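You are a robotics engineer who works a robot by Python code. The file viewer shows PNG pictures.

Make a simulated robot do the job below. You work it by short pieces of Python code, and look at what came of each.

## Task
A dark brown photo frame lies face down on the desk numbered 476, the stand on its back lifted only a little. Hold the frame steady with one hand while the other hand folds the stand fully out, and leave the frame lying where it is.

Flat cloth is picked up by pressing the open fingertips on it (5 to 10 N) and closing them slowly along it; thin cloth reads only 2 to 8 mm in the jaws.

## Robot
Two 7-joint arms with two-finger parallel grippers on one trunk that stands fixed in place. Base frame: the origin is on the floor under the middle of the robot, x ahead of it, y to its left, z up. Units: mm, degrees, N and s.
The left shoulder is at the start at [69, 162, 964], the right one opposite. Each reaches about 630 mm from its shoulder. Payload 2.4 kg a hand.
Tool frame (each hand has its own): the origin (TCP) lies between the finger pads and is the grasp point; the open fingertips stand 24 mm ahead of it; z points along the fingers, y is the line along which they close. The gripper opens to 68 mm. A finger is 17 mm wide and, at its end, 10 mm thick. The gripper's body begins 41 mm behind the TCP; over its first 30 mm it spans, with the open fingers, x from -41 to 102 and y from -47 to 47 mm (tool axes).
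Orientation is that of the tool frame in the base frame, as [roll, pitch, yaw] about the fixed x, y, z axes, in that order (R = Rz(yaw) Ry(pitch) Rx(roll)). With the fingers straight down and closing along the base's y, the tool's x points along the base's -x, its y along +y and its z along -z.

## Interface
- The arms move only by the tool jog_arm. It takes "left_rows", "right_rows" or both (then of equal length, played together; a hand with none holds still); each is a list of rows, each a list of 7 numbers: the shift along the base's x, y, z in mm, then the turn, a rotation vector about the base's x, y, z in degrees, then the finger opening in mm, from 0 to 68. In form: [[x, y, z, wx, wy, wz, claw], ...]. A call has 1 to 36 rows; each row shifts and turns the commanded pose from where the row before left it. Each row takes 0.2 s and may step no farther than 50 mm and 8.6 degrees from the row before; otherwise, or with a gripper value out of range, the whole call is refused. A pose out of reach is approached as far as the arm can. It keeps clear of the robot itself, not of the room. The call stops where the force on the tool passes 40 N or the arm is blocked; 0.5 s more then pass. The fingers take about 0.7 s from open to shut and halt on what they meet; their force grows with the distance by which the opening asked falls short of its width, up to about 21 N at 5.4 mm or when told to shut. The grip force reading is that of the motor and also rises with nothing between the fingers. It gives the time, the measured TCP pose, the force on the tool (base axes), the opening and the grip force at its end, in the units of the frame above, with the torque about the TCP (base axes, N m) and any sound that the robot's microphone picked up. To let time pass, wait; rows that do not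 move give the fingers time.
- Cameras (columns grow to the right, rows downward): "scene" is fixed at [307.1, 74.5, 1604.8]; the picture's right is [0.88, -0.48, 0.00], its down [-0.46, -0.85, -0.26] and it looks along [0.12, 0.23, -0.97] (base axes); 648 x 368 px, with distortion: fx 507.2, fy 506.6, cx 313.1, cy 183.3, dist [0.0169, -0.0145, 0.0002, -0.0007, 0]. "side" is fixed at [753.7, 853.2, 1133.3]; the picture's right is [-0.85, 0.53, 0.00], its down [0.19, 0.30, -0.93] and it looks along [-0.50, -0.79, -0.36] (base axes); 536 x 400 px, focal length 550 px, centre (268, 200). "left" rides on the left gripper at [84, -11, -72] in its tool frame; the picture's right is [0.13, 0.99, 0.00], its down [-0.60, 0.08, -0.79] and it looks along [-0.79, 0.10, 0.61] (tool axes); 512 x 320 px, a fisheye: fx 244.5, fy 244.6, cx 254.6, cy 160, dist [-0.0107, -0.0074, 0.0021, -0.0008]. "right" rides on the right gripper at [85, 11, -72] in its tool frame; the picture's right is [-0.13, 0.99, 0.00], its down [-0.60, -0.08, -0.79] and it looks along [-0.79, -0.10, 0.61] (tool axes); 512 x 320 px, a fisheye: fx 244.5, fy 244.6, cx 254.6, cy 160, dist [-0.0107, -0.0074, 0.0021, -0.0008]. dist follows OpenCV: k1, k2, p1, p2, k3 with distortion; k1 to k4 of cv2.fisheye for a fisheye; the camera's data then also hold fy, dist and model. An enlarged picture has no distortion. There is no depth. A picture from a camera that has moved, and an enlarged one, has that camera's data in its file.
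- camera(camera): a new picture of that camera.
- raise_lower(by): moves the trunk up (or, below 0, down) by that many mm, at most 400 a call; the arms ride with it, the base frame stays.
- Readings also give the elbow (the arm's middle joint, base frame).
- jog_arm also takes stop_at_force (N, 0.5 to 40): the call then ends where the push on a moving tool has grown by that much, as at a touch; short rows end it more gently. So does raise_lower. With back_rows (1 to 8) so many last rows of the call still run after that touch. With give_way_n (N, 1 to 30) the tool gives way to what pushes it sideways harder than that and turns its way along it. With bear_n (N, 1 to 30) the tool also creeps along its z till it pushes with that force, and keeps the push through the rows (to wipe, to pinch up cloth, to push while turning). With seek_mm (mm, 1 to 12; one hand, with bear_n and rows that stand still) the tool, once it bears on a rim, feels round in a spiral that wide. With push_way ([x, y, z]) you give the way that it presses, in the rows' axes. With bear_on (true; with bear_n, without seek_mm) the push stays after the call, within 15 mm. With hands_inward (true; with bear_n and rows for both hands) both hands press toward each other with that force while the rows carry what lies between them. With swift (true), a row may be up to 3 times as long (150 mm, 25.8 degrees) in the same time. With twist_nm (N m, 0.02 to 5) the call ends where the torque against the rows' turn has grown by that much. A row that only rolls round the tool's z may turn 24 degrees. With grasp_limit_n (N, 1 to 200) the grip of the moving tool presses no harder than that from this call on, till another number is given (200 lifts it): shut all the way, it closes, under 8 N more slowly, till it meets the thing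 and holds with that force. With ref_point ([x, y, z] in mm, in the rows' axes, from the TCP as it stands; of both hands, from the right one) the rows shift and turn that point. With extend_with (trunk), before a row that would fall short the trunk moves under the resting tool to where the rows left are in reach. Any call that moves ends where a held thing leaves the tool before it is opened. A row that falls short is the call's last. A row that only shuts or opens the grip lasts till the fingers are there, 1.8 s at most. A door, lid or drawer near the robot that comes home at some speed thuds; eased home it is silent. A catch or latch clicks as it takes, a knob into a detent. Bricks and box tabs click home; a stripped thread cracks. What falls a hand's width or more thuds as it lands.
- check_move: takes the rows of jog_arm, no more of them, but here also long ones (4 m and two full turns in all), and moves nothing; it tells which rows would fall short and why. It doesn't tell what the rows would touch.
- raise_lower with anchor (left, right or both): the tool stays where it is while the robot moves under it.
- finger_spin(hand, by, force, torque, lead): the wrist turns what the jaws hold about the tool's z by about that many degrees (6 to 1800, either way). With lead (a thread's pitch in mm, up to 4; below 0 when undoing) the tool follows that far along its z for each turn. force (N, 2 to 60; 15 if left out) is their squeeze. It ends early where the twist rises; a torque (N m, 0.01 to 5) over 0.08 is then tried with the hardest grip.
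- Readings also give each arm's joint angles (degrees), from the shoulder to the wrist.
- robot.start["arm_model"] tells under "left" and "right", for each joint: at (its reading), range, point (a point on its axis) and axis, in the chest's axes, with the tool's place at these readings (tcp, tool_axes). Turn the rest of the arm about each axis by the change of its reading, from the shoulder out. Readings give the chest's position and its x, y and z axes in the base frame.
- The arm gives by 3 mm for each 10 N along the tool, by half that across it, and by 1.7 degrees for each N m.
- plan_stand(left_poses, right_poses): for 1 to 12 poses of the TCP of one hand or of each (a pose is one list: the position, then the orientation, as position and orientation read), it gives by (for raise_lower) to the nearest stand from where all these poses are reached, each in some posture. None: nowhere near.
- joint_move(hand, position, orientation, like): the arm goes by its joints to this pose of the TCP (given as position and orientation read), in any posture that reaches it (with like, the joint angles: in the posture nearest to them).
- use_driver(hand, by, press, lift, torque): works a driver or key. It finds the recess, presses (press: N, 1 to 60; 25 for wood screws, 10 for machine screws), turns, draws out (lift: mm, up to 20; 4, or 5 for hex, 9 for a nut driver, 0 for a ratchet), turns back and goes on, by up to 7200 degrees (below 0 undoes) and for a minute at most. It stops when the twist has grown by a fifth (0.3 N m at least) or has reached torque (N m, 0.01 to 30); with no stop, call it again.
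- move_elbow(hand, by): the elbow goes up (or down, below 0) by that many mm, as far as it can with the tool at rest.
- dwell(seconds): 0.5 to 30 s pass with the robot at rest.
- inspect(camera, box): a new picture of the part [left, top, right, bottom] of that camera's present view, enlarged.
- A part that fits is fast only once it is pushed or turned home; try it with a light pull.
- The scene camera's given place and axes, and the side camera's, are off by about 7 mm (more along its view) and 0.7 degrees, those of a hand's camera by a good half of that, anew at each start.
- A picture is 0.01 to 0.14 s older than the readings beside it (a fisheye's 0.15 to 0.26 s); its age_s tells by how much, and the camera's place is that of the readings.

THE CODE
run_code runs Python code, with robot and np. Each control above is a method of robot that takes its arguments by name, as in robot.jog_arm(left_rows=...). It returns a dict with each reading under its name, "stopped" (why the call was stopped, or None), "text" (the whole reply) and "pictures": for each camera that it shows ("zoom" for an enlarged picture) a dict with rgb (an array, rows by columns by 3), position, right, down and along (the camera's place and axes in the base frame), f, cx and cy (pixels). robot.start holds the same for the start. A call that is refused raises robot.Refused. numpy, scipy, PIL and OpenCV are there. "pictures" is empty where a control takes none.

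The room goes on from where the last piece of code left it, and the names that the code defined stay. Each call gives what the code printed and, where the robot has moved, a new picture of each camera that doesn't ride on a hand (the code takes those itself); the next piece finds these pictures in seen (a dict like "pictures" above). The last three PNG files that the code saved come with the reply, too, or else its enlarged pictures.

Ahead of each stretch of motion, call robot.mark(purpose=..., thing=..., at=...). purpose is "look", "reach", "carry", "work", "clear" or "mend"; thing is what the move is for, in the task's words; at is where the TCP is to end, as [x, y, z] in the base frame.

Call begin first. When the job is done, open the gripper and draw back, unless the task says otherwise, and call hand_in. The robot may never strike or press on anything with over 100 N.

Request:
begin()

```text
The code runs in /workdir/runs/start0.
clock: 0.0
left_position: [229.6, 347.9, 996.8]
left_orientation: [-179.9, -0.1, -180.0]
left_ft_force: [0.5, 0.5, 0.2]
left_moment: [-0.02, 0.05, -0.01]
left_width: 68.1
left_grasp_force: 0.0
left_joint angles: [44.9, 126.4, -10.1, 107.8, 128.4, -104.3, 8.8]
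left_elbow: [15.7, 358.2, 1096.1]
right_position: [391.6, 38.1, 953.6]
right_orientation: [-179.9, -0.1, -179.9]
right_ft_force: [-0.4, -0.6, 0.1]
right_moment: [0.01, 0.02, -0.02]
right_width: 67.8
right_grasp_force: 0.1
right_joint angles: [114.1, 1.4, -67.5, 69.8, 94.5, -115.4, 71.8]
right_elbow: [301.3, -141.6, 1028.5]
trunk travel left (down, up): [-181.0, 669.0]
chest position: [53.9, 2.3, 967.5]
chest axes: [[0.9788, -0.0005, -0.205], [0.0, 1.0, -0.0023], [0.205, 0.0023, 0.9788]]
at 0 s; pictures: scene, side
```

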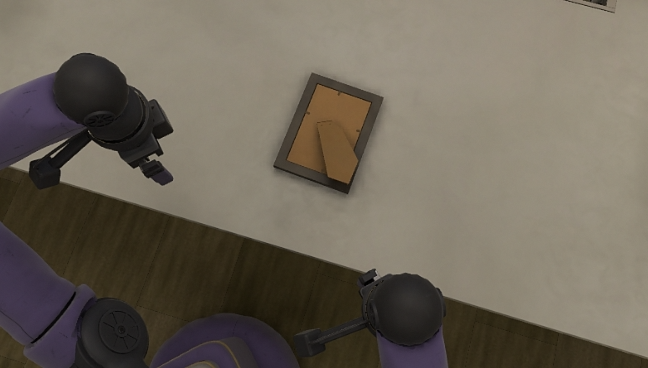

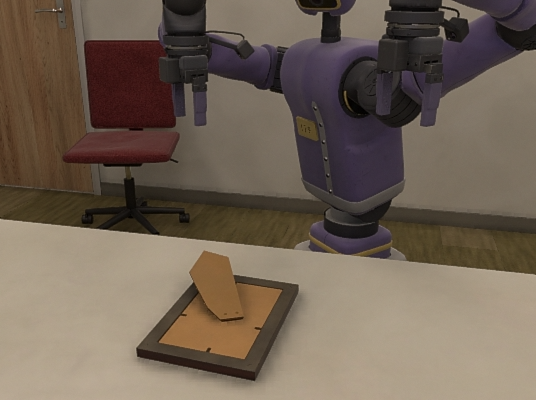

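```python
import pprint
print({k:v for k,v in robot.start.items() if k not in('pictures','text')})
from PIL import Image
z1=robot.inspect(camera='scene',box=[260,60,400,205])
z2=robot.inspect(camera='side',box=[125,235,315,390])
for z in (z1,z2):
    print({k:(v if k!='rgb' else v.shape) for k,v in z['pictures']['zoom'].items()})
```

```text
{'stopped': None, 'clock': 0.0, 'left_position': [229.6, 347.9, 996.8], 'left_orientation': [-179.9, -0.1, -180.0], 'left_ft_force': [0.5, 0.5, 0.2], 'left_moment': [-0.02, 0.05, -0.01], 'left_width': 68.1, 'left_grasp_force': 0.0, 'left_joint angles': [44.9, 126.4, -10.1, 107.8, 128.4, -104.3, 8.8], 'left_elbow': [15.7, 358.2, 1096.1], 'right_position': [391.6, 38.1, 953.6], 'right_orientation': [-179.9, -0.1, -179.9], 'right_ft_force': [-0.4, -0.6, 0.1], 'right_moment': [0.01, 0.02, -0.02], 'right_width': 67.8, 'right_grasp_force': 0.1, 'right_joint angles': [114.1, 1.4, -67.5, 69.8, 94.5, -115.4, 71.8], 'right_elbow': [301.3, -141.6, 1028.5], 'trunk travel left (down, up)': [-181.0, 669.0], 'chest position': [53.9, 2.3, 967.5], 'chest axes': [[0.9788, -0.0005, -0.205], [0.0, 1.0, -0.0023], [0.205, 0.0023, 0.9788]], 'arm_model': {'left': {'at': [44.92, 126.41, -10.14, 107.83, 128.4, -104.3, 8.76], 'range': [[-66.0, 170.0], [-23.0, 147.0], [-147.0, 147.0], [2.0, 144.0], [-164.0, 164.0], [-115.0, 115.0], [-172.0, 172.0]], 'point': [[15.4, 98.9, -0.1], [15.3, 160.0, 0.0], [-14.9, 217.7, 30.2], [-64.7, 355.0, 116.2], [-6.3, 365.4, 162.7], [126.6, 343.2, 228.9], [138.1, 343.4, 175.1]], 'axis': [[0.0005, -1.0, -0.0023], [0.7048, -0.0013, 0.7094], [0.4215, -0.8037, -0.4201], [0.4377, 0.586, -0.6819], [-0.8851, 0.1476, -0.4413], [-0.1481, -0.9884, -0.0336], [-0.2088, -0.002, 0.978]], 'slides': [False, False, False, False, False, False, False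], 'tcp': [161.3, 343.6, 66.6], 'tool_axes': [[-0.978, -0.0004, -0.2088], [-0.0009, 1.0, 0.0019], [0.2088, 0.002, -0.978]]}, 'right': {'at': [114.11, 1.42, -67.54, 69.82, 94.45, -115.36, 71.83], 'range': [[-66.0, 170.0], [-23.0, 147.0], [-147.0, 147.0], [2.0, 144.0], [-164.0, 164.0], [-115.0, 115.0], [-172.0, 172.0]], 'point': [[15.4, -103.3, -0.6], [15.5, -164.5, -0.7], [80.8, -166.3, 28.9], [229.7, -146.3, 107.4], [266.4, -94.7, 148.2], [294.2, 34.1, 220.3], [305.7, 34.2, 166.5]], 'axis': [[0.0005, -1.0, -0.0023], [0.4129, 0.0022, -0.9108], [0.9105, -0.0253, 0.4127], [-0.39, -0.384, 0.8369], [0.1853, 0.8576, 0.4798], [0.9296, -0.3113, 0.1975], [0.2087, 0.0027, -0.978]], 'slides': [False, False, False, False, False, False, False], 'tcp': [328.9, 34.5, 57.9], 'tool_axes': [[-0.978, -0.0005, -0.2087], [-0.0011, 1.0, 0.0025], [0.2087, 0.0027, -0.978]]}}}
{'position': array([ 307.1,   74.5, 1604.8]), 'right': array([ 0.8799, -0.4752,  0.    ]), 'down': array([-0.4589, -0.8497, -0.2599]), 'along': array([ 0.1235,  0.2286, -0.9656]), 'f': 1300.3, 'cx': 280.5, 'cy': 316.2, 'age_s': 0.037, 'rgb': (372, 648, 3)}
{'position': array([ 753.7,  853.2, 1133.3]), 'right': array([-0.8461,  0.533 ,  0.    ]), 'down': array([ 0.1906,  0.3026, -0.9339]), 'along': array([-0.4977, -0.7902, -0.3576]), 'f': 1418.1, 'cx': 391.9, 'cy': -90.3, 'age_s': 0.035, 'rgb': (400, 536, 3)}
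at 0 s; pictures: 002_zoom.png, 003_zoom.png
```

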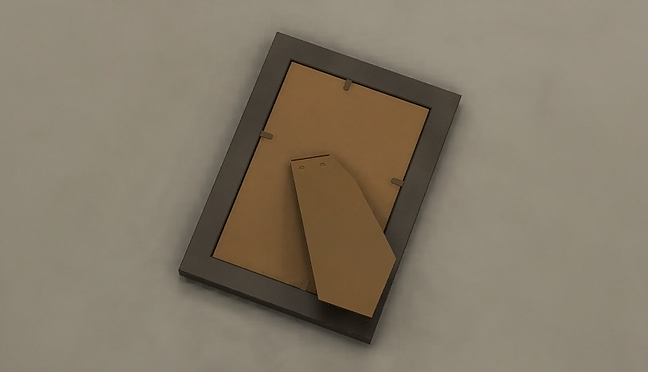

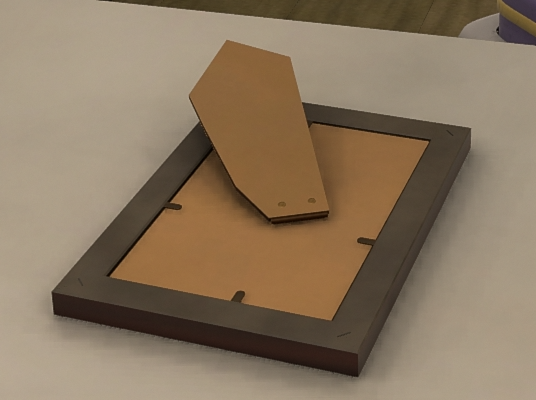

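```python
A=z1['pictures']['zoom'];B=z2['pictures']['zoom']
def ray(c,u,v):
    d=np.array(c['along'])+np.array(c['right'])*(u-c['cx'])/c['f']+np.array(c['down'])*(v-c['cy'])/c.get('fy',c['f'])
    return np.array(c['position'],float),d/np.linalg.norm(d)
def tri(*rs):
    M=np.zeros((3,3));b=np.zeros(3)
    for p,d in rs:
        P=np.eye(3)-np.outer(d,d);M+=P;b+=P@p
    x=np.linalg.solve(M,b)
    return x,[round(float(np.linalg.norm(np.cross(x-p,d))),1) for p,d in rs]
pts={'c_farleft':((277,32),(358,355)),'c_farright':((461,95),(52,292)),'c_nearleft':((179,270),(471,128)),
'h_left':((290,161),(328,211)),'h_right':((329,155),(271,219)),'s_r1':((357,180),(236,188)),'s_r2':((396,259),(190,96)),'s_tip':((373,317),(227,40)),'s_l':((319,299),(290,57))}
for k,(a,b) in pts.items():
    print(k,tri(ray(A,*a),ray(B,*b)))
l=robot.camera(camera='left')['pictures'];r=robot.camera(camera='right')['pictures']
Image.fromarray(np.vstack([l['left']['rgb'],r['right']['rgb']])).resize((1024,1280)).save('h.png')
z3=robot.inspect(camera='side',box=[175,245,265,330])['pictures']['zoom']
Image.fromarray(z3['rgb']).resize((1072,800),Image.LANCZOS).save('s.png')
z4=robot.inspect(camera='scene',box=[295,115,375,195])['pictures']['zoom']
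Image.fromarray(z4['rgb']).resize((1296,744),Image.LANCZOS).save('t.png')
```

```text
c_farleft (array([514.78819088, 455.94827593, 766.33761863]), [3.9, 3.9])
c_farright (array([604.61007163, 352.68348416, 767.06940613]), [3.3, 3.3])
c_nearleft (array([372.59078664, 331.84595161, 766.13141576]), [3.8, 3.8])
h_left (array([475.80896871, 364.38680421, 769.37209451]), [4.1, 4.1])
h_right (array([501.35372574, 355.87903872, 769.15300787]), [3.8, 3.8])
s_r1 (array([507.29561693, 329.86538479, 773.71053216]), [2.7, 2.7])
s_r2 (array([499.3830761 , 264.32172882, 789.91657051]), [3.1, 3.1])
s_tip (array([464.43952343, 235.18569932, 799.99171638]), [2.8, 2.8])
s_l (array([440.95813838, 262.80851888, 795.55634395]), [3.4, 3.4])
at 0 s; pictures: h.png, s.png, t.png
```

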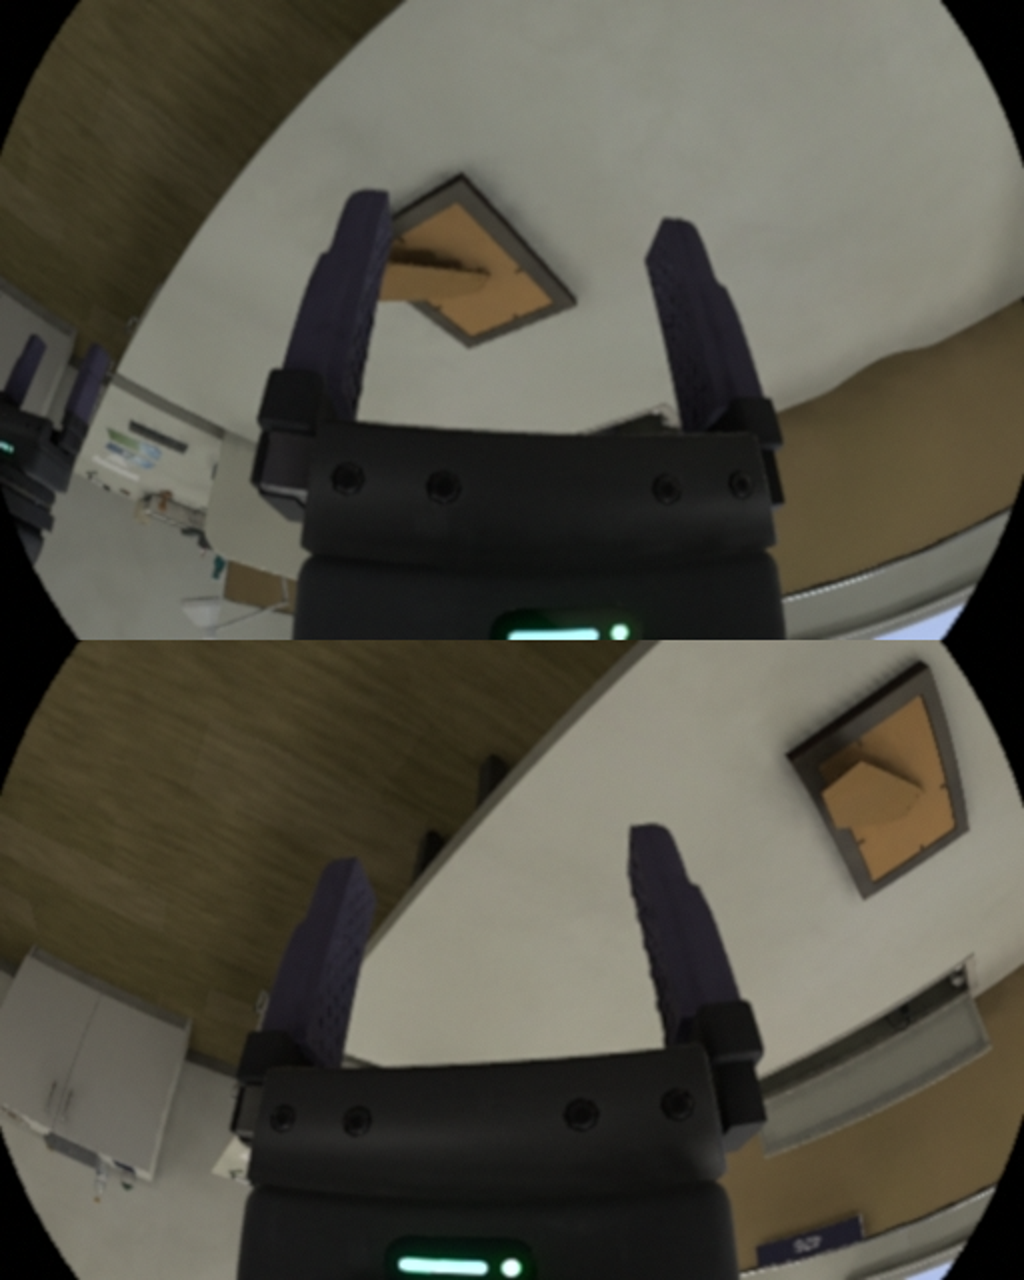

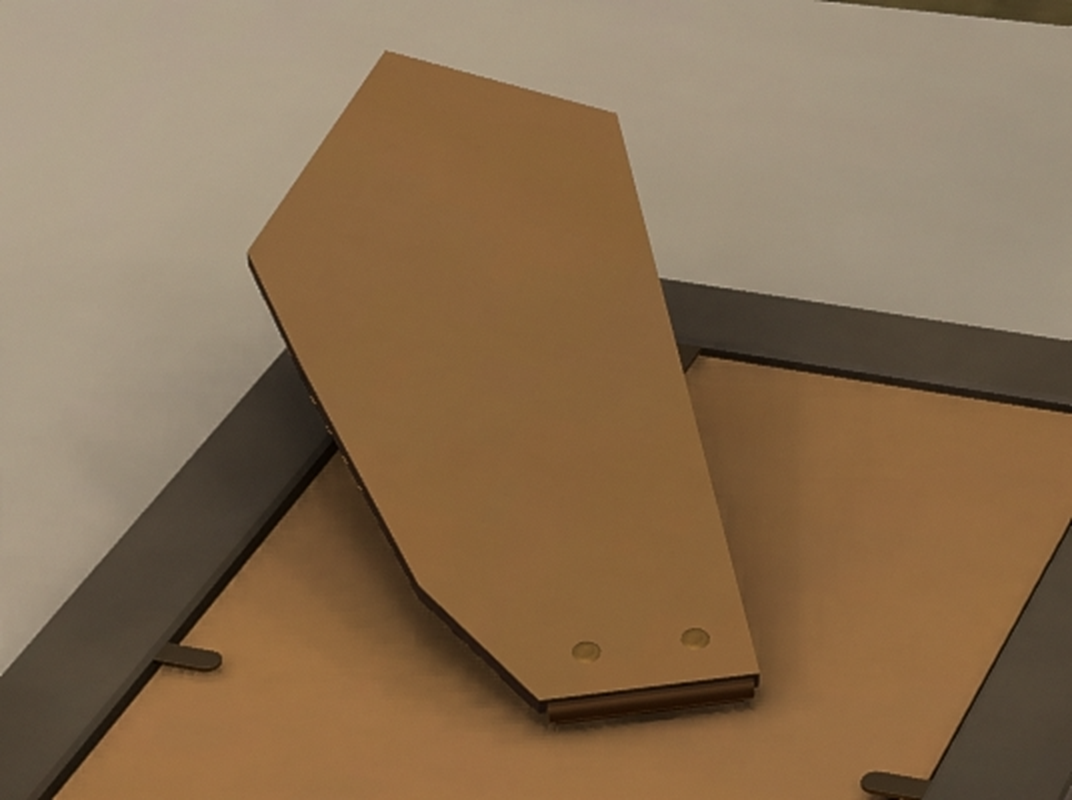

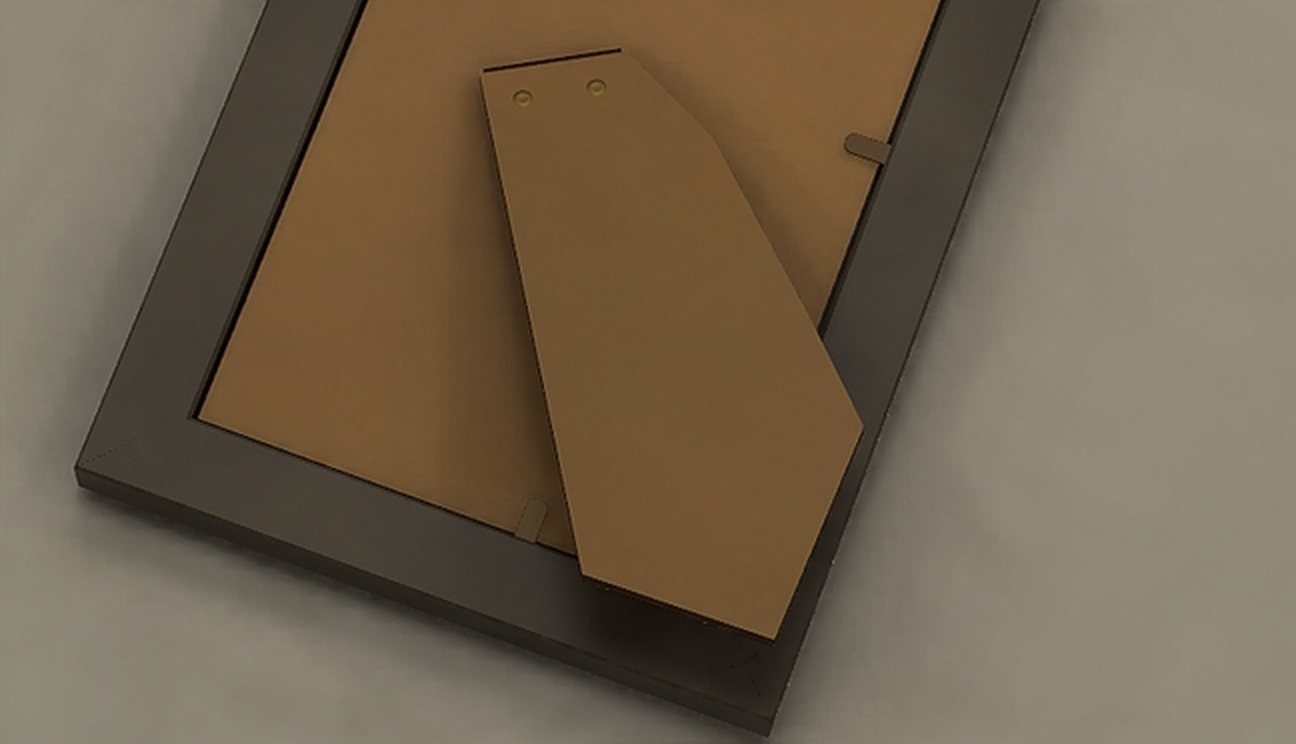

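```python
zl=robot.inspect(camera='left',box=[175,75,305,185])['pictures']['zoom']
zr=robot.inspect(camera='right',box=[380,0,500,140])['pictures']['zoom']
zs=robot.inspect(camera='right',box=[365,275,450,318])['pictures']['zoom']
for n,z in (('zl',zl),('zr',zr)):
    print({k:(v if k!='rgb' else v.shape) for k,v in z.items()})
    Image.fromarray(z['rgb']).resize((z['rgb'].shape[1]*2,z['rgb'].shape[0]*2),Image.LANCZOS).save(n+'.png')
Image.fromarray(zs['rgb']).rotate(180).save('zs.png')
```

```text
{'position': array([ 148.1,  336.8, 1068.9]), 'right': array([-0.1294,  0.9916, -0.0025]), 'down': array([0.6049, 0.0808, 0.7922]), 'along': array([ 0.7858,  0.1009, -0.6103]), 'f': 894.4, 'cx': 316.1, 'cy': 376.9, 'age_s': 0.164, 'rgb': (512, 512, 3)}
{'position': array([ 308.3,   50.1, 1026.8]), 'right': array([ 0.1291,  0.9917, -0.003 ]), 'down': array([ 0.6038, -0.0762,  0.7935]), 'along': array([ 0.7866, -0.1041, -0.6087]), 'f': 249.3, 'cx': -22.7, 'cy': 534.4, 'age_s': 0.171, 'rgb': (512, 512, 3)}
at 0 s; pictures: zl.png, zr.png, zs.png
```

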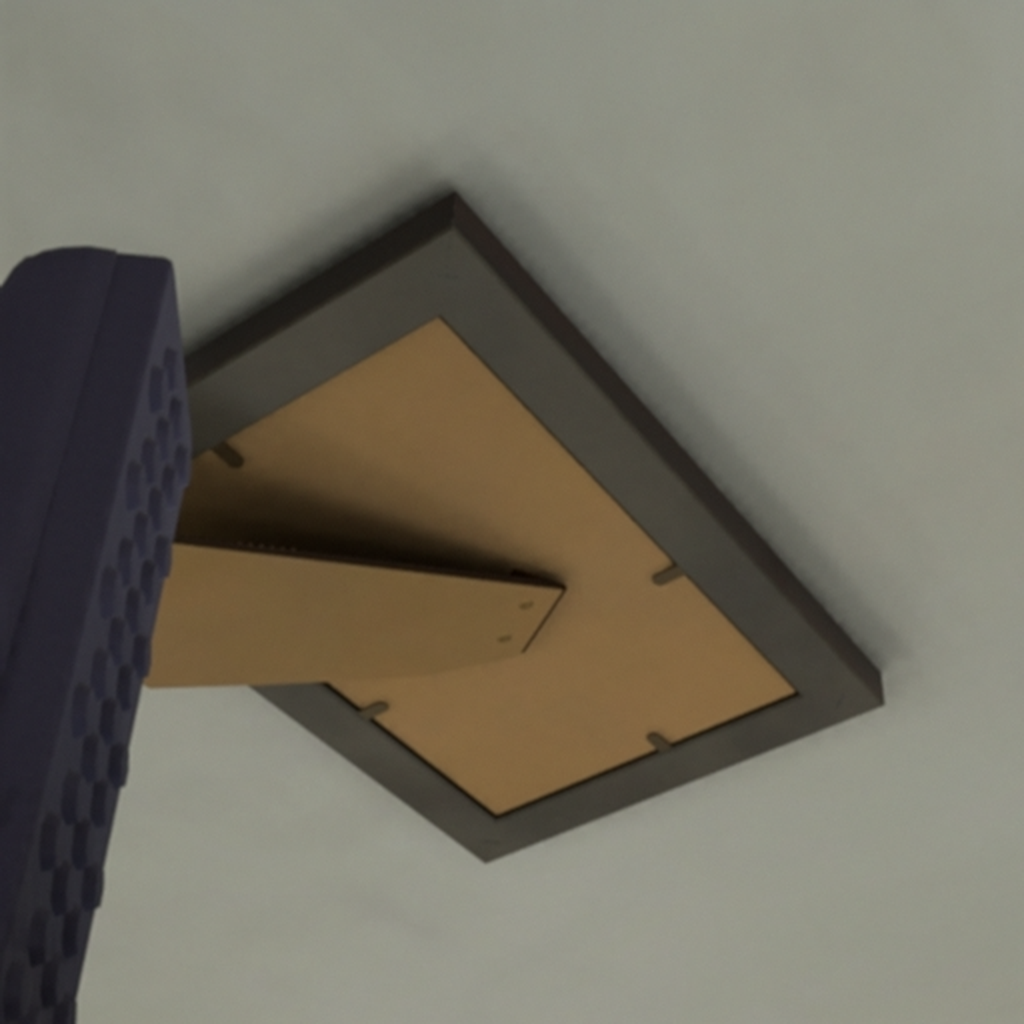

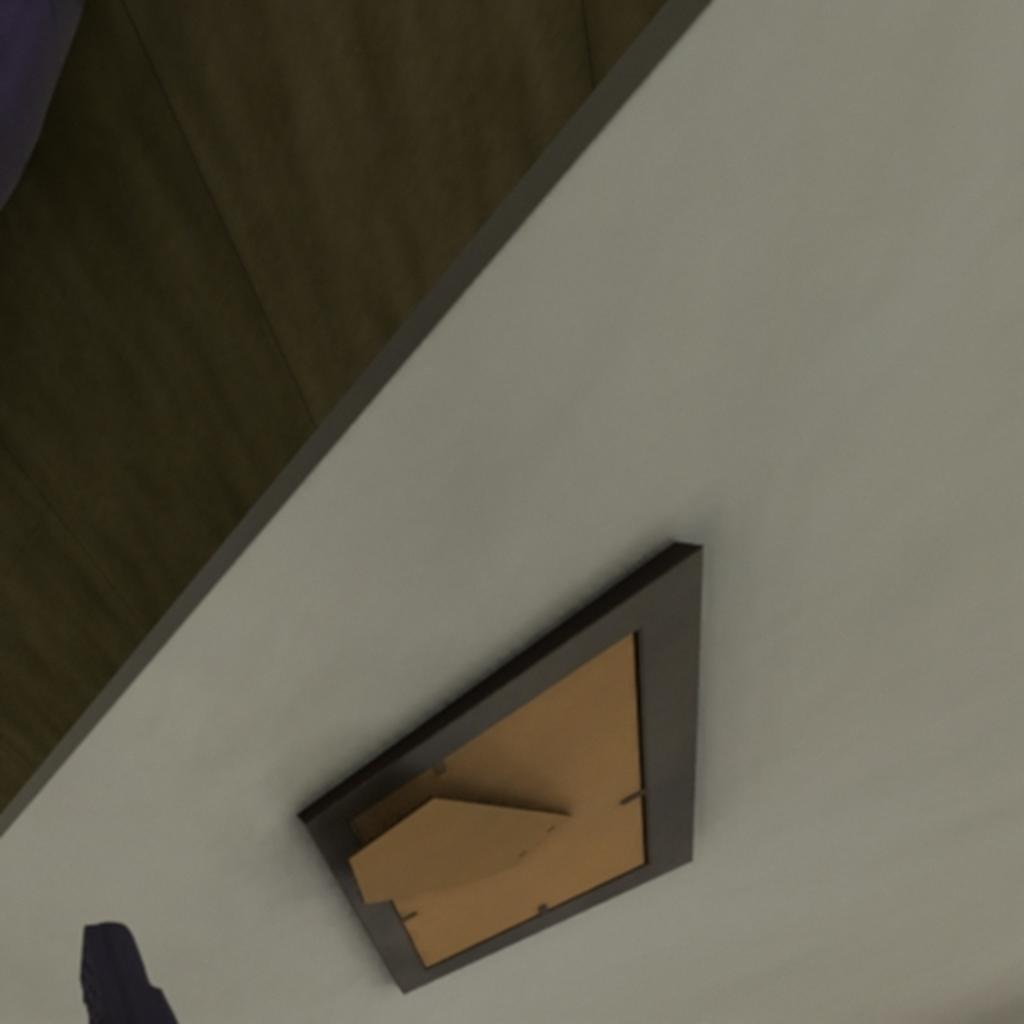

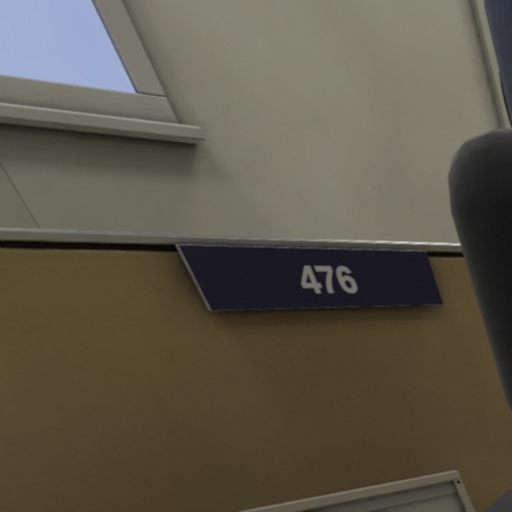

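```python
from scipy.optimize import least_squares
from scipy.spatial.transform import Rotation as Rot
np.set_printoptions(precision=2,suppress=True)
views={'A':(A,'scene',1),'B':(B,'side',1),'z3':(z3,'side',2),'z4':(z4,'scene',2),'zl':(zl,'left',2),'zr':(zr,'right',2)}
obs={
'FL':dict(A=(277,32),B=(358,355),zl=(885,704),zr=(692,860)),
'FR':dict(A=(461,95),B=(52,292),zl=(486,862),zr=(405,993)),
'NL':dict(B=(471,128),zl=(453,226),zr=(703,547),z4=(76,465)),
'NR':dict(z4=(771,716),zr=(305,824)),
'NLb':dict(zl=(455,192),zr=(677,541),z4=(77,484)),
'FLb':dict(B=(358,377),zl=(881,672)),
'iNL':dict(z4=(189,419),B=(431,140),zl=(441,316),zr=(637,630)),
'iFL':dict(A=(291,60),B=(331,320),zl=(801,694),zr=(648,864)),
'iFR':dict(A=(432,108),B=(107,276),zl=(497,818),zr=(426,968)),
'hL':dict(z3=(758,674),z4=(482,73),zl=(563,589),zr=(570,815)),
'hR':dict(z3=(540,700),z4=(622,52),zl=(523,652)),
'r1':dict(z3=(419,585),z4=(712,133)),
'r2':dict(z3=(248,252),z4=(863,427),zr=(366,904)),
'tip':dict(z3=(386,51),z4=(774,639),zr=(349,859)),
'sl':dict(z3=(617,114),z4=(583,574),zr=(433,798)),
'rvL':dict(z3=(695,638),z4=(522,98),zl=(526,605)),
'rvR':dict(z3=(586,651),z4=(596,87),zl=(504,638)),
}
cams=['scene','side','left','right']
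def proj(c,X,dp=np.zeros(6)):
    R=np.array([c['right'],c['down'],c['along']])
    x=R@(np.array(X)-c['position'])
    x=Rot.from_rotvec(np.radians(dp[3:])).apply(x-dp[:3])
    return np.array([c['cx']+c['f']*x[0]/x[2],c['cy']+c['f']*x[1]/x[2]])
def px(uv,s): return (np.array(uv)+0.5)/s-0.5
def BA():
    names=list(obs)
    X0=np.array([tri(*[ray(views[v][0],*px(uv,views[v][2])) for v,uv in obs[n].items()])[0] for n in names])
    def res(p):
        D=p[:24].reshape(4,6);X=dict(zip(names,p[24:].reshape(-1,3)));r=[]
        for i,c in enumerate(cams):
            s=(4.5,0.45) if i<2 else (2.5,0.25)
            r+=list(D[i,:3]/s[0])+list(D[i,3:]/s[1])
        for n in names:
            for v,uv in obs[n].items():
                c,cn,s=views[v]
                r+=list((proj(c,X[n],D[cams.index(cn)])-px(uv,s))/0.8)
        zs=np.array([X[n][2] for n in('FL','FR','NL','NR','iNL','iFL','iFR')]);r+=list((zs-zs.mean())/0.3)
        return np.array(r)
    o=least_squares(res,np.r_[np.zeros(24),X0.ravel()],loss='soft_l1')
    D=o.x[:24].reshape(4,6);X=dict(zip(names,o.x[24:].reshape(-1,3)))
    print(o.cost,np.abs(o.fun).max());print(D)
    for n in names:print(n,X[n])
    return D,X
D,X=BA()
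P=np.array([X[n] for n in('hL','hR','r1','r2','tip','sl')]);n=np.linalg.svd(P-P.mean(0))[2][2];n*=np.sign(n[2]);print(n,np.degrees(np.arccos(n[2])),np.degrees(np.arctan2(n[1],n[0])))
h=X['hR']-X['hL'];print(np.degrees(np.arctan2(h[1],h[0])),np.linalg.norm(h))
h=X['rvR']-X['rvL'];print(np.degrees(np.arctan2(h[1],h[0])))
print(np.linalg.norm(X['FL']-X['FR']),np.linalg.norm(X['FL']-X['NL']))
```

```text
18.366260640300595 2.3687206435067765
[[ 3.49  0.77  2.14  0.38 -0.38  0.33]
 [ 1.29  2.17 -1.27  0.1   0.27  0.3 ]
 [-1.41 -1.41 -1.89  0.16  0.28 -0.24]
 [ 1.65  1.76  0.04 -0.12 -0.02 -0.21]]
FL [516.7  450.32 758.83]
FR [607.79 346.23 759.09]
NL [374.71 325.67 759.22]
NR [466.03 222.51 759.03]
NLb [374.22 325.38 748.37]
FLb [516.53 450.07 747.45]
iNL [398.16 323.89 758.94]
iFL [515.17 426.11 759.16]
iFR [583.74 347.81 759.13]
hL [477.97 357.87 762.14]
hR [504.11 348.99 762.22]
r1 [509.62 324.89 768.17]
r2 [502.62 257.61 783.85]
tip [466.98 228.52 793.56]
sl [443.44 256.04 788.92]
rvL [482.23 349.15 764.27]
rvR [495.64 344.5  764.29]
[0.07 0.23 0.97] 13.876060796095029 72.66032963997381
-18.771022118961202 27.60772022172709
-19.101948820585488
138.31844813442214 188.93685781972866
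at 0 s; pictures: none, as the robot has not moved
```

```python
Z=np.array([0,0,1.])
az=np.radians(-18.7);a=np.array([np.cos(az),np.sin(az),0]);u=np.cross(a,Z)
H=(X['hL']+X['hR'])/2;H[2]=759.5
e1=X['FL']-X['NL'];e1[2]=0;e1/=np.linalg.norm(e1);e2=np.cross(e1,Z)
print(a,u,e1,e2,H)
def Rof(o):return Rot.from_euler('xyz',o,degrees=True)
def mk(x,z):return Rot.from_matrix(np.array([x,np.cross(z,x),z]).T)
sd=lambda d:np.sin(np.radians(d));cd=lambda d:np.cos(np.radians(d))
lean=15
RL=mk(-a*cd(lean)-Z*sd(lean),a*sd(lean)-Z*cd(lean))
hold=X['NL']+41.3*e1+27.6*e2;hold[2]=759
PL=hold-RL.apply([5,0,24])
pit=25
RR=mk(-u*sd(pit)+Z*cd(pit),-u*cd(pit)-Z*sd(pit))
tipin=H+u*108+a*14;tipin[2]=771.5
PRin=tipin-RR.apply([0,0,24])
PRpre=PRin+(u*cd(15)+Z*sd(15))*45
def path(p0,R0,p1,R1,g0,g1,n,via=None,rot_end=1.0):
    t=np.linspace(0,1,n+1);ease=lambda t:0.5*t+0.5*(3*t**2-2*t**3)
    s=ease(t);sr=ease(np.clip(t/rot_end,0,1))
    p0=np.array(p0,float);p1=np.array(p1,float);v=(p0+p1)/2 if via is None else np.array(via)
    P=[(1-k)**2*p0+2*k*(1-k)*v+k*k*p1 for k in s]
    rv=np.degrees((R1*R0.inv()).as_rotvec())
    return [[*map(float,P[i+1]-P[i]),*map(float,rv*(sr[i+1]-sr[i])),float(np.clip(g0+(g1-g0)*min(1,(i+1)/5),0,68))] for i in range(n)]
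S=robot.start
Lrows=path(S['left_position'],Rof(S['left_orientation']),PL+Z*18,RL,68,68,22,via=PL+Z*140-a*30,rot_end=0.9)
Rrows=path(S['right_position'],Rof(S['right_orientation']),PRpre,RR,68,0,22,via=PRpre+u*70+Z*50,rot_end=0.92)
print(PL,RL.as_euler('xyz',degrees=True),PRpre,PRin,RR.as_euler('xyz',degrees=True))
print(max(np.linalg.norm(r[3:6]) for r in Rrows))
print(robot.check_move(left_rows=Lrows,right_rows=Rrows)['text'])
cR=RR.apply([8.5,0,24])
def arcp(th,r=106):return H+a*14+r*(u*cd(th)+Z*sd(th))-cR
pp=[PRpre,PRin]+[arcp(t) for t in (20,30,40,50,60,70,80,90)]
ext=[[*map(float,pp[i+1]-pp[i]),0,0,0,0] for i in range(len(pp)-1)]
extL=[[0,0,-18,0,0,0,68]]+[[0,0,0,0,0,0,68]]*(len(ext)-1)
print(robot.check_move(left_rows=Lrows+extL,right_rows=Rrows+ext))
print(robot.plan_stand(left_poses=[[*map(float,PL),*map(float,RL.as_euler('xyz',degrees=True))]],right_poses=[[*map(float,p),*map(float,RR.as_euler('xyz',degrees=True))] for p in pp[:8]]))
```

```text
[ 0.95 -0.32  0.  ] [-0.32 -0.95  0.  ] [0.75 0.66 0.  ] [ 0.66 -0.75  0.  ] [491.04 353.43 759.5 ]
[422.65 332.62 783.48] [180.   15.  161.3] [448.77 184.87 793.29] [462.7  226.04 781.64] [180.  -65.   71.3]
7.475640796029234
every row is in reach
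{'stopped': None, 'text': 'right hand would fall short: row 28, 29, 30, 31 (row 28: joint 2 at its end (1 is at the shoulder); short by 17.0 mm and 0.0 degrees; no clear posture reaches the last pose from here; with extend_with the robot looks for a place from which the rows are in reach)', 'right hand would fall short': 'row 28, 29, 30, 31 (row 28: joint 2 at its end (1 is at the shoulder); short by 17.0 mm and 0.0 degrees; no clear posture reaches the last pose from here; with extend_with the robot looks for a place from which the rows are in reach)', 'pictures': {}}
{'stopped': None, 'text': 'by: None', 'by': None, 'pictures': {}}
at 0 s; pictures: scene, side
```

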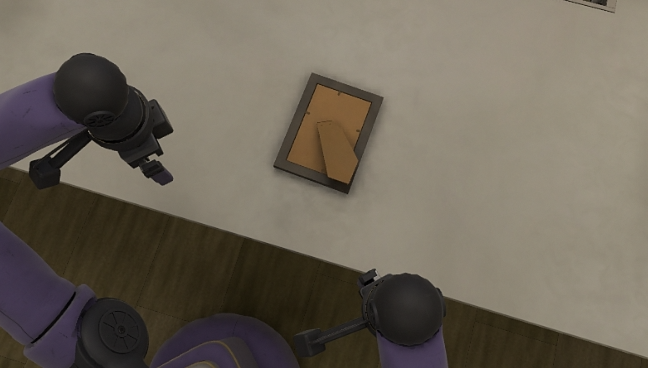

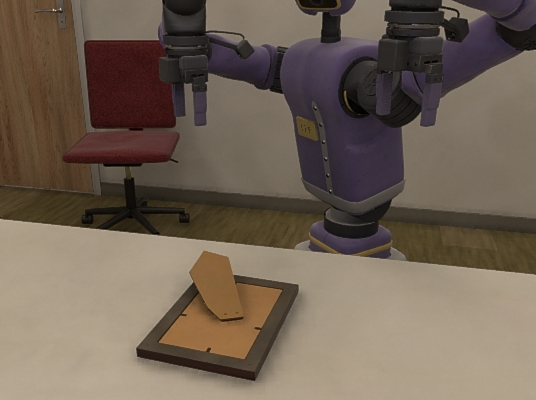

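```python
lean=25
RL=mk(-a*cd(lean)-Z*sd(lean),a*sd(lean)-Z*cd(lean))
PL=hold-RL.apply([5,0,24])
Lrows=path(S['left_position'],Rof(S['left_orientation']),PL+Z*18,RL,68,68,22,via=PL+Z*140-a*30,rot_end=0.9)
def RRf(azi,pit):
    f=np.array([cd(azi),sd(azi),0]);return mk(f*sd(pit)+Z*cd(pit),f*cd(pit)-Z*sd(pit))
for azi in (71,62,55,48):
  for pend in (25,10):
    R0=RRf(azi,25);f=np.array([cd(azi),sd(azi),0])
    tipin=H+u*106+a*16;tipin[2]=771.5
    pin=tipin-R0.apply([0,0,24]);pre=pin+(-f*cd(15)+Z*sd(15))*45
    rr=path(S['right_position'],Rof(S['right_orientation']),pre,R0,68,0,22,via=pre-f*70+Z*50,rot_end=0.92)
    ths=[20,30,40,45,50,55,60,65,70,75,80,90]
    ps=[(pre,R0),(pin,R0)]
    for t in ths:
        R=RRf(azi,np.interp(t,[20,60],[25,pend]))
        ps.append((H+a*16+104*(u*cd(t)+Z*sd(t))-R.apply([8.5,0,24]),R))
    ext=[[*map(float,ps[i+1][0]-ps[i][0]),*map(float,np.degrees((ps[i+1][1]*ps[i][1].inv()).as_rotvec())),0] for i in range(len(ps)-1)]
    extL=[[0,0,-18,0,0,0,68]]+[[0,0,0,0,0,0,68]]*(len(ext)-1)
    print(azi,pend,robot.check_move(left_rows=Lrows+extL,right_rows=rr+ext)['text'][:190])
print(dict(zip(range(24,36),ths)))
```

```text
71 25 right hand would fall short: row 29, 30, 31, 32, 33, 34, 35 (row 29: joint 2 at its end (1 is at the shoulder); short by 8.0 mm and 0.0 degrees; no clear posture reaches the last pose from h
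71 10 right hand would fall short: row 29, 30, 31, 32, 33, 34, 35 (row 29: joint 2 at its end (1 is at the shoulder); short by 3.0 mm and 1.0 degrees; no clear posture reaches the last pose from h
62 25 right hand would fall short: row 29, 30, 31, 32, 33, 34, 35 (row 29: joint 2, 7 at its end (1 is at the shoulder); short by 7.0 mm and 0.0 degrees; no clear posture reaches the last pose fro
62 10 right hand would fall short: row 31, 32, 33, 34, 35 (row 31: joint 2 at its end (1 is at the shoulder); short by 7.0 mm and 0.0 degrees; no clear posture reaches the last pose from here; wit
55 25 right hand would fall short: row 25, 26, 27, 28, 29, 30, 31, 32, 33, 34, 35 (row 25: joint 2, 7 at its end (1 is at the shoulder); short by 18.0 mm and 0.0 degrees; no clear posture reaches 
55 10 right hand would fall short: row 25, 26, 28, 30, 31, 32, 33, 34, 35 (row 25: joint 2, 7 at its end (1 is at the shoulder); short by 10.0 mm and 2.0 degrees; no clear posture reaches the last
48 25 right hand would fall short: row 20, 21, 23, 24, 25, 26, 27, 28, 29, 30, 31, 32, 33, 34, 35 (row 20: the arm would meet the robot's body; short by 7.0 mm and 4.0 degrees; no clear posture re
48 10 right hand would fall short: row 20, 21, 23, 24, 25, 26, 27, 28, 29, 30, 31, 32, 33, 34, 35 (row 20: the arm would meet the robot's body; short by 7.0 mm and 4.0 degrees; no clear posture re
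{24: 20, 25: 30, 26: 40, 27: 45, 28: 50, 29: 55, 30: 60, 31: 65, 32: 70, 33: 75, 34: 80, 35: 90}
at 0 s; pictures: scene, side
```

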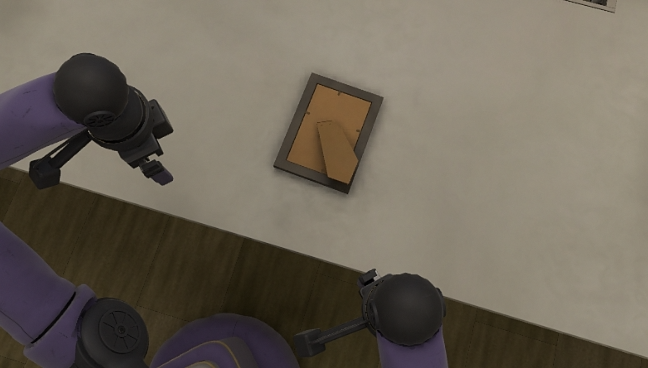

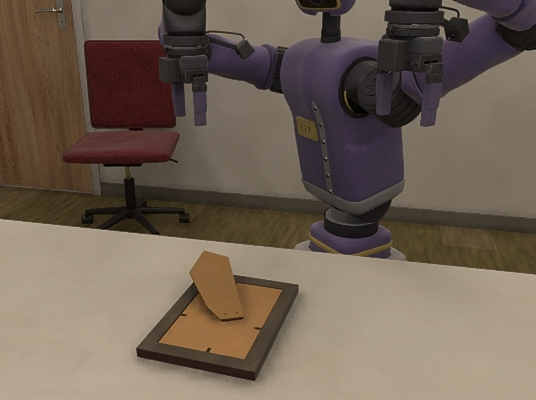

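```python
def pose(p,R):return [*map(float,p),*map(float,R.as_euler('xyz',degrees=True))]
for azi,pit_ in ((71,25),(71,10),(80,20)):
  for t in (50,55,60,65,70,80):
    R=RRf(azi,pit_)
    p=H+a*14+106*(u*cd(t)+Z*sd(t))-R.apply([8.5,0,24])
    print(azi,pit_,t,robot.plan_stand(left_poses=[pose(PL,RL)],right_poses=[pose(PRin,RR),pose(p,R)])['text'],robot.plan_stand(right_poses=[pose(p,R)])['text'])
M=S['arm_model']
def fk(hand,q,st=S):
    m=M[hand];T=np.eye(4);pts=[]
    for i in range(7):
        p=np.array(m['point'][i]);pts.append(T[:3,:3]@p+T[:3,3])
        R=Rot.from_rotvec(np.array(m['axis'][i])*np.radians(q[i]-m['at'][i])).as_matrix()
        E=np.eye(4);E[:3,:3]=R;E[:3,3]=p-R@p;T=T@E
    C=np.array(st['chest axes']).T;c=np.array(st['chest position'])
    return C@(T[:3,:3]@m['tcp']+T[:3,3])+c,Rot.from_matrix(C@T[:3,:3]@np.array(m['tool_axes']).T),np.array(pts)@C.T+c
def ik(hand,p,R,q0,st=S):
    rg=np.array(M[hand]['range']);q0=np.clip(q0,rg[:,0]+.1,rg[:,1]-.1)
    def f(q):
        P,Q,_=fk(hand,q,st);return np.r_[P-p,3*np.degrees((Q*R.inv()).as_rotvec()),0.03*(q-q0)]
    o=least_squares(f,q0,bounds=(rg[:,0],rg[:,1]));return o.x,np.linalg.norm(o.fun[:6])
q=np.array(S['right_joint angles']);p=np.array(S['right_position']);R=Rof(S['right_orientation'])
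for r_ in Rrows:
    p=p+r_[:3];R=Rot.from_rotvec(np.radians(r_[3:6]))*R;q,e=ik('right',p,R,q)
for p in pp:
    q,e=ik('right',p,RR,q);print(q,round(e,1),fk('right',q)[2][[3,5]].ravel())
```

```text
71 25 50 by: -100.0 by: -100.0
71 25 55 by: None by: None
71 25 60 by: None by: None
71 25 65 by: None by: None
71 25 70 by: None by: None
71 25 80 by: None by: None
71 10 50 by: -100.0 by: -100.0
71 10 55 by: -100.0 by: -100.0
71 10 60 by: -100.0 by: -100.0
71 10 65 by: None by: None
71 10 70 by: None by: None
71 10 80 by: None by: None
80 20 50 by: None by: None
80 20 55 by: None by: None
80 20 60 by: None by: None
80 20 65 by: None by: None
80 20 70 by: None by: None
80 20 80 by: None by: None
[ 65.81  -0.89 -60.64  72.39  64.23 -39.12 160.23] 0.0 [ 270.24 -135.59  834.86  400.5    42.34  863.54]
[ 68.79 -13.89 -58.99  50.49  71.02 -34.87 146.63] 0.0 [266.94 -82.94 852.56 414.4   83.51 851.91]
[ 71.1  -14.69 -58.71  50.56  70.2  -36.19 149.3 ] 0.0 [270.36 -79.84 861.29 415.99  88.06 868.44]
[ 73.98 -16.72 -57.99  48.23  70.5  -37.23 150.21] 0.0 [272.73 -72.06 873.19 418.49  95.46 885.19]
[ 77.39 -20.21 -56.57  42.75  72.18 -37.75 148.53] 0.0 [272.7  -58.99 888.32 421.88 105.49 900.33]
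[ 87.5  -23.   -72.3   32.67  95.94 -31.33 143.78] 0.4 [274.96 -45.72 920.58 425.68 117.62 913.34]
[ 94.58 -23.   -89.46  33.25 115.29 -24.29 144.6 ] 11.1 [277.32 -44.59 938.68 420.85 124.46 922.12]
[ 95.51 -23.   -90.02  35.35 111.27 -21.99 150.24] 25.0 [277.68 -44.59 941.82 415.11 129.63 927.28]
[ 95.75 -23.   -90.01  37.13 106.37 -19.98 155.62] 40.4 [277.77 -44.59 942.7  409.78 133.86 929.31]
[ 95.54 -23.   -90.01  38.6  101.56 -18.15 160.47] 56.9 [277.69 -44.59 941.94 405.06 137.21 928.56]
at 0 s; pictures: scene, side
```

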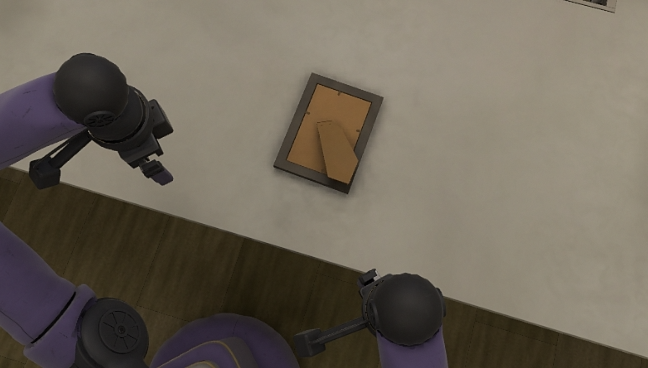

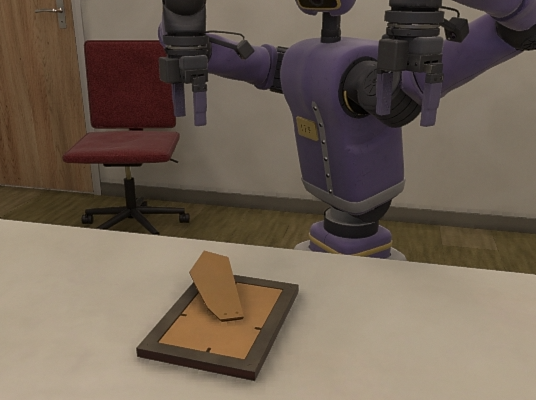

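```python
for az0,az1,pend,w in ((69,60,5,12),(69,56,0,12),(67,62,8,12),(69,60,5,8)):
    R0=RRf(az0,25);f=np.array([cd(az0),sd(az0),0])
    tipin=H+u*107+a*w;tipin[2]=771.5
    pin=tipin-R0.apply([0,0,24]);pre=pin+(-f*cd(15)+Z*sd(15))*45
    rr=path(S['right_position'],Rof(S['right_orientation']),pre,R0,68,0,22,via=pre-f*70+Z*50,rot_end=0.92)
    ps=[(pre,R0),(pin,R0)]
    for t in ths:
        R=RRf(np.interp(t,[20,65],[az0,az1]),np.interp(t,[20,65],[25,pend]))
        ps.append((H+a*w+108*(u*cd(t)+Z*sd(t))-R.apply([8.5,0,24]),R))
    ext=[[*map(float,ps[i+1][0]-ps[i][0]),*map(float,np.degrees((ps[i+1][1]*ps[i][1].inv()).as_rotvec())),0] for i in range(len(ps)-1)]
    print(az0,az1,pend,w,robot.check_move(left_rows=Lrows+extL,right_rows=rr+ext)['text'][:190])
    q=np.array([ 65.81,-0.89,-60.64,72.39,64.23,-39.12,160.23])
    for p,R in ps[:11]:
        q,e=ik('right',p,R,q)
        if w==12 and az1==60:print(q,round(e,1))
```

```text
69 60 5 12 right hand would fall short: row 31, 32, 33, 34, 35 (row 31: joint 2, 7 at its end (1 is at the shoulder); short by 6.0 mm and 2.0 degrees; no clear posture reaches the last pose from here; 
[ 64.34  -1.13 -60.51  75.14  57.17 -39.41 166.9 ] 0.0
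[ 67.77 -13.49 -59.87  53.52  64.22 -33.83 154.46] 0.0
[ 69.65 -13.44 -59.46  55.36  62.65 -35.86 157.99] 0.0
[ 68.88 -14.35 -58.43  56.48  59.04 -32.13 161.07] 0.0
[ 68.46 -16.65 -57.29  54.98  56.02 -27.57 162.63] 0.0
[ 68.48 -18.27 -56.77  53.16  55.08 -24.83 162.69] 0.0
[ 68.74 -20.19 -56.37  50.51  54.93 -21.66 162.03] 0.0
[ 69.43 -22.4  -56.34  46.85  56.31 -17.91 160.27] 0.0
[ 74.71 -23.   -66.58  41.88  61.87  -9.51 166.54] 0.1
[ 85.42 -23.   -91.79  39.1  119.36   4.8  138.04] 4.0
[ 85.74 -23.   -90.68  40.09 137.44   4.77 119.34] 11.7
69 56 0 12 right hand would fall short: row 30, 31, 32, 33, 34, 35 (row 30: joint 2, 7 at its end (1 is at the shoulder); short by 6.0 mm and 2.0 degrees; no clear posture reaches the last pose from he
67 62 8 12 right hand would fall short: row 32, 33, 34, 35 (row 32: joint 2, 7 at its end (1 is at the shoulder); short by 11.0 mm and 0.0 degrees; no clear posture reaches the last pose from here; wit
69 60 5 8 right hand would fall short: row 31, 32, 33, 34, 35 (row 31: joint 2, 7 at its end (1 is at the shoulder); short by 7.0 mm and 2.0 degrees; no clear posture reaches the last pose from here;
at 0 s; pictures: scene, side
```

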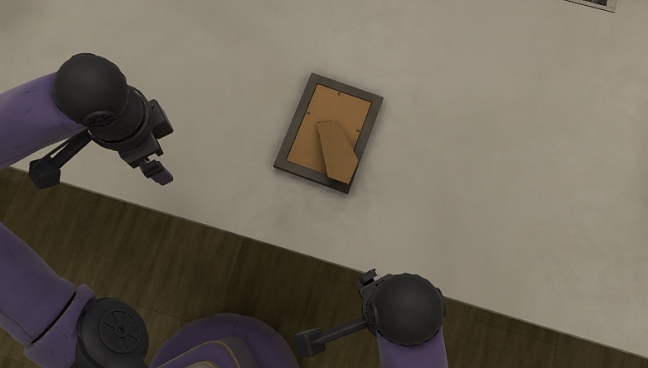

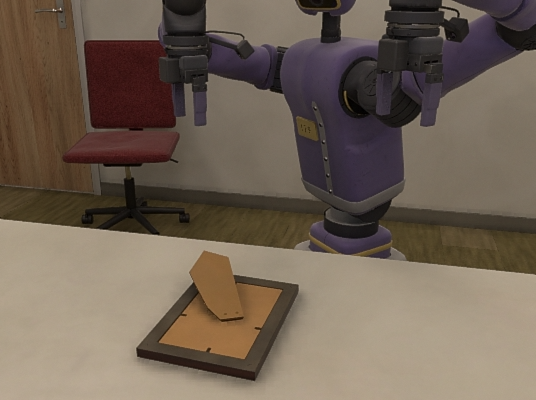

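```python
az0=69;R0=RRf(az0,25);f=np.array([cd(az0),sd(az0),0])
tipin=H+u*107+a*12;tipin[2]=771.5
pin=tipin-R0.apply([0,0,24]);pre=pin+(-f*cd(15)+Z*sd(15))*48
rr=path(S['right_position'],Rof(S['right_orientation']),pre,R0,68,0,22,via=pre-f*55+Z*60,rot_end=0.92)
ck=robot.check_move(left_rows=Lrows,right_rows=rr)['text'];print(ck)
assert ck.startswith('every')
robot.mark(purpose='reach',thing='photo frame and its stand',at=[float(v) for v in PL+Z*18])
st=robot.jog_arm(left_rows=Lrows,right_rows=rr)
print(st['text']);print(PL+Z*18,pre)
l=robot.camera(camera='left')['pictures'];r=robot.camera(camera='right')['pictures']
Image.fromarray(np.vstack([l['left']['rgb'],r['right']['rgb']])).resize((1024,1280),Image.LANCZOS).save('h.png')
```

```text
every row is in reach
clock: 5.6
left_position: [416.0, 333.4, 802.3]
left_orientation: [-179.8, 25.2, 161.7]
left_ft_force: [0.0, -0.2, 0.1]
left_moment: [0.02, -0.02, -0.01]
left_width: 68.1
left_grasp_force: 0.1
left_joint angles: [-18.7, 110.4, 13.3, 100.3, 107.0, -44.0, -4.4]
left_elbow: [137.9, 383.8, 1028.6]
right_position: [443.7, 185.3, 793.9]
right_orientation: [179.5, -64.7, 69.4]
right_ft_force: [-0.4, 0.1, 0.2]
right_moment: [-0.03, 0.02, -0.03]
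right_width: 0.1
right_grasp_force: 15.8
right_joint angles: [64.1, 0.7, -60.8, 79.4, 54.8, -40.8, 170.3]
right_elbow: [268.3, -145.7, 827.4]
left joints allow a turn about the tool's z of: [170.0, -210.0]
right joints allow a turn about the tool's z of: [30.0, -360.0]
trunk travel left (down, up): [-181.0, 669.0]
chest position: [55.1, 2.1, 967.6]
chest axes: [[0.9785, -0.0005, -0.206], [0.0, 1.0, -0.0026], [0.206, 0.0025, 0.9785]]
[418.65 333.97 800.86] [443.69 184.64 794.07]
at 6 s; pictures: scene, side, h.png
```

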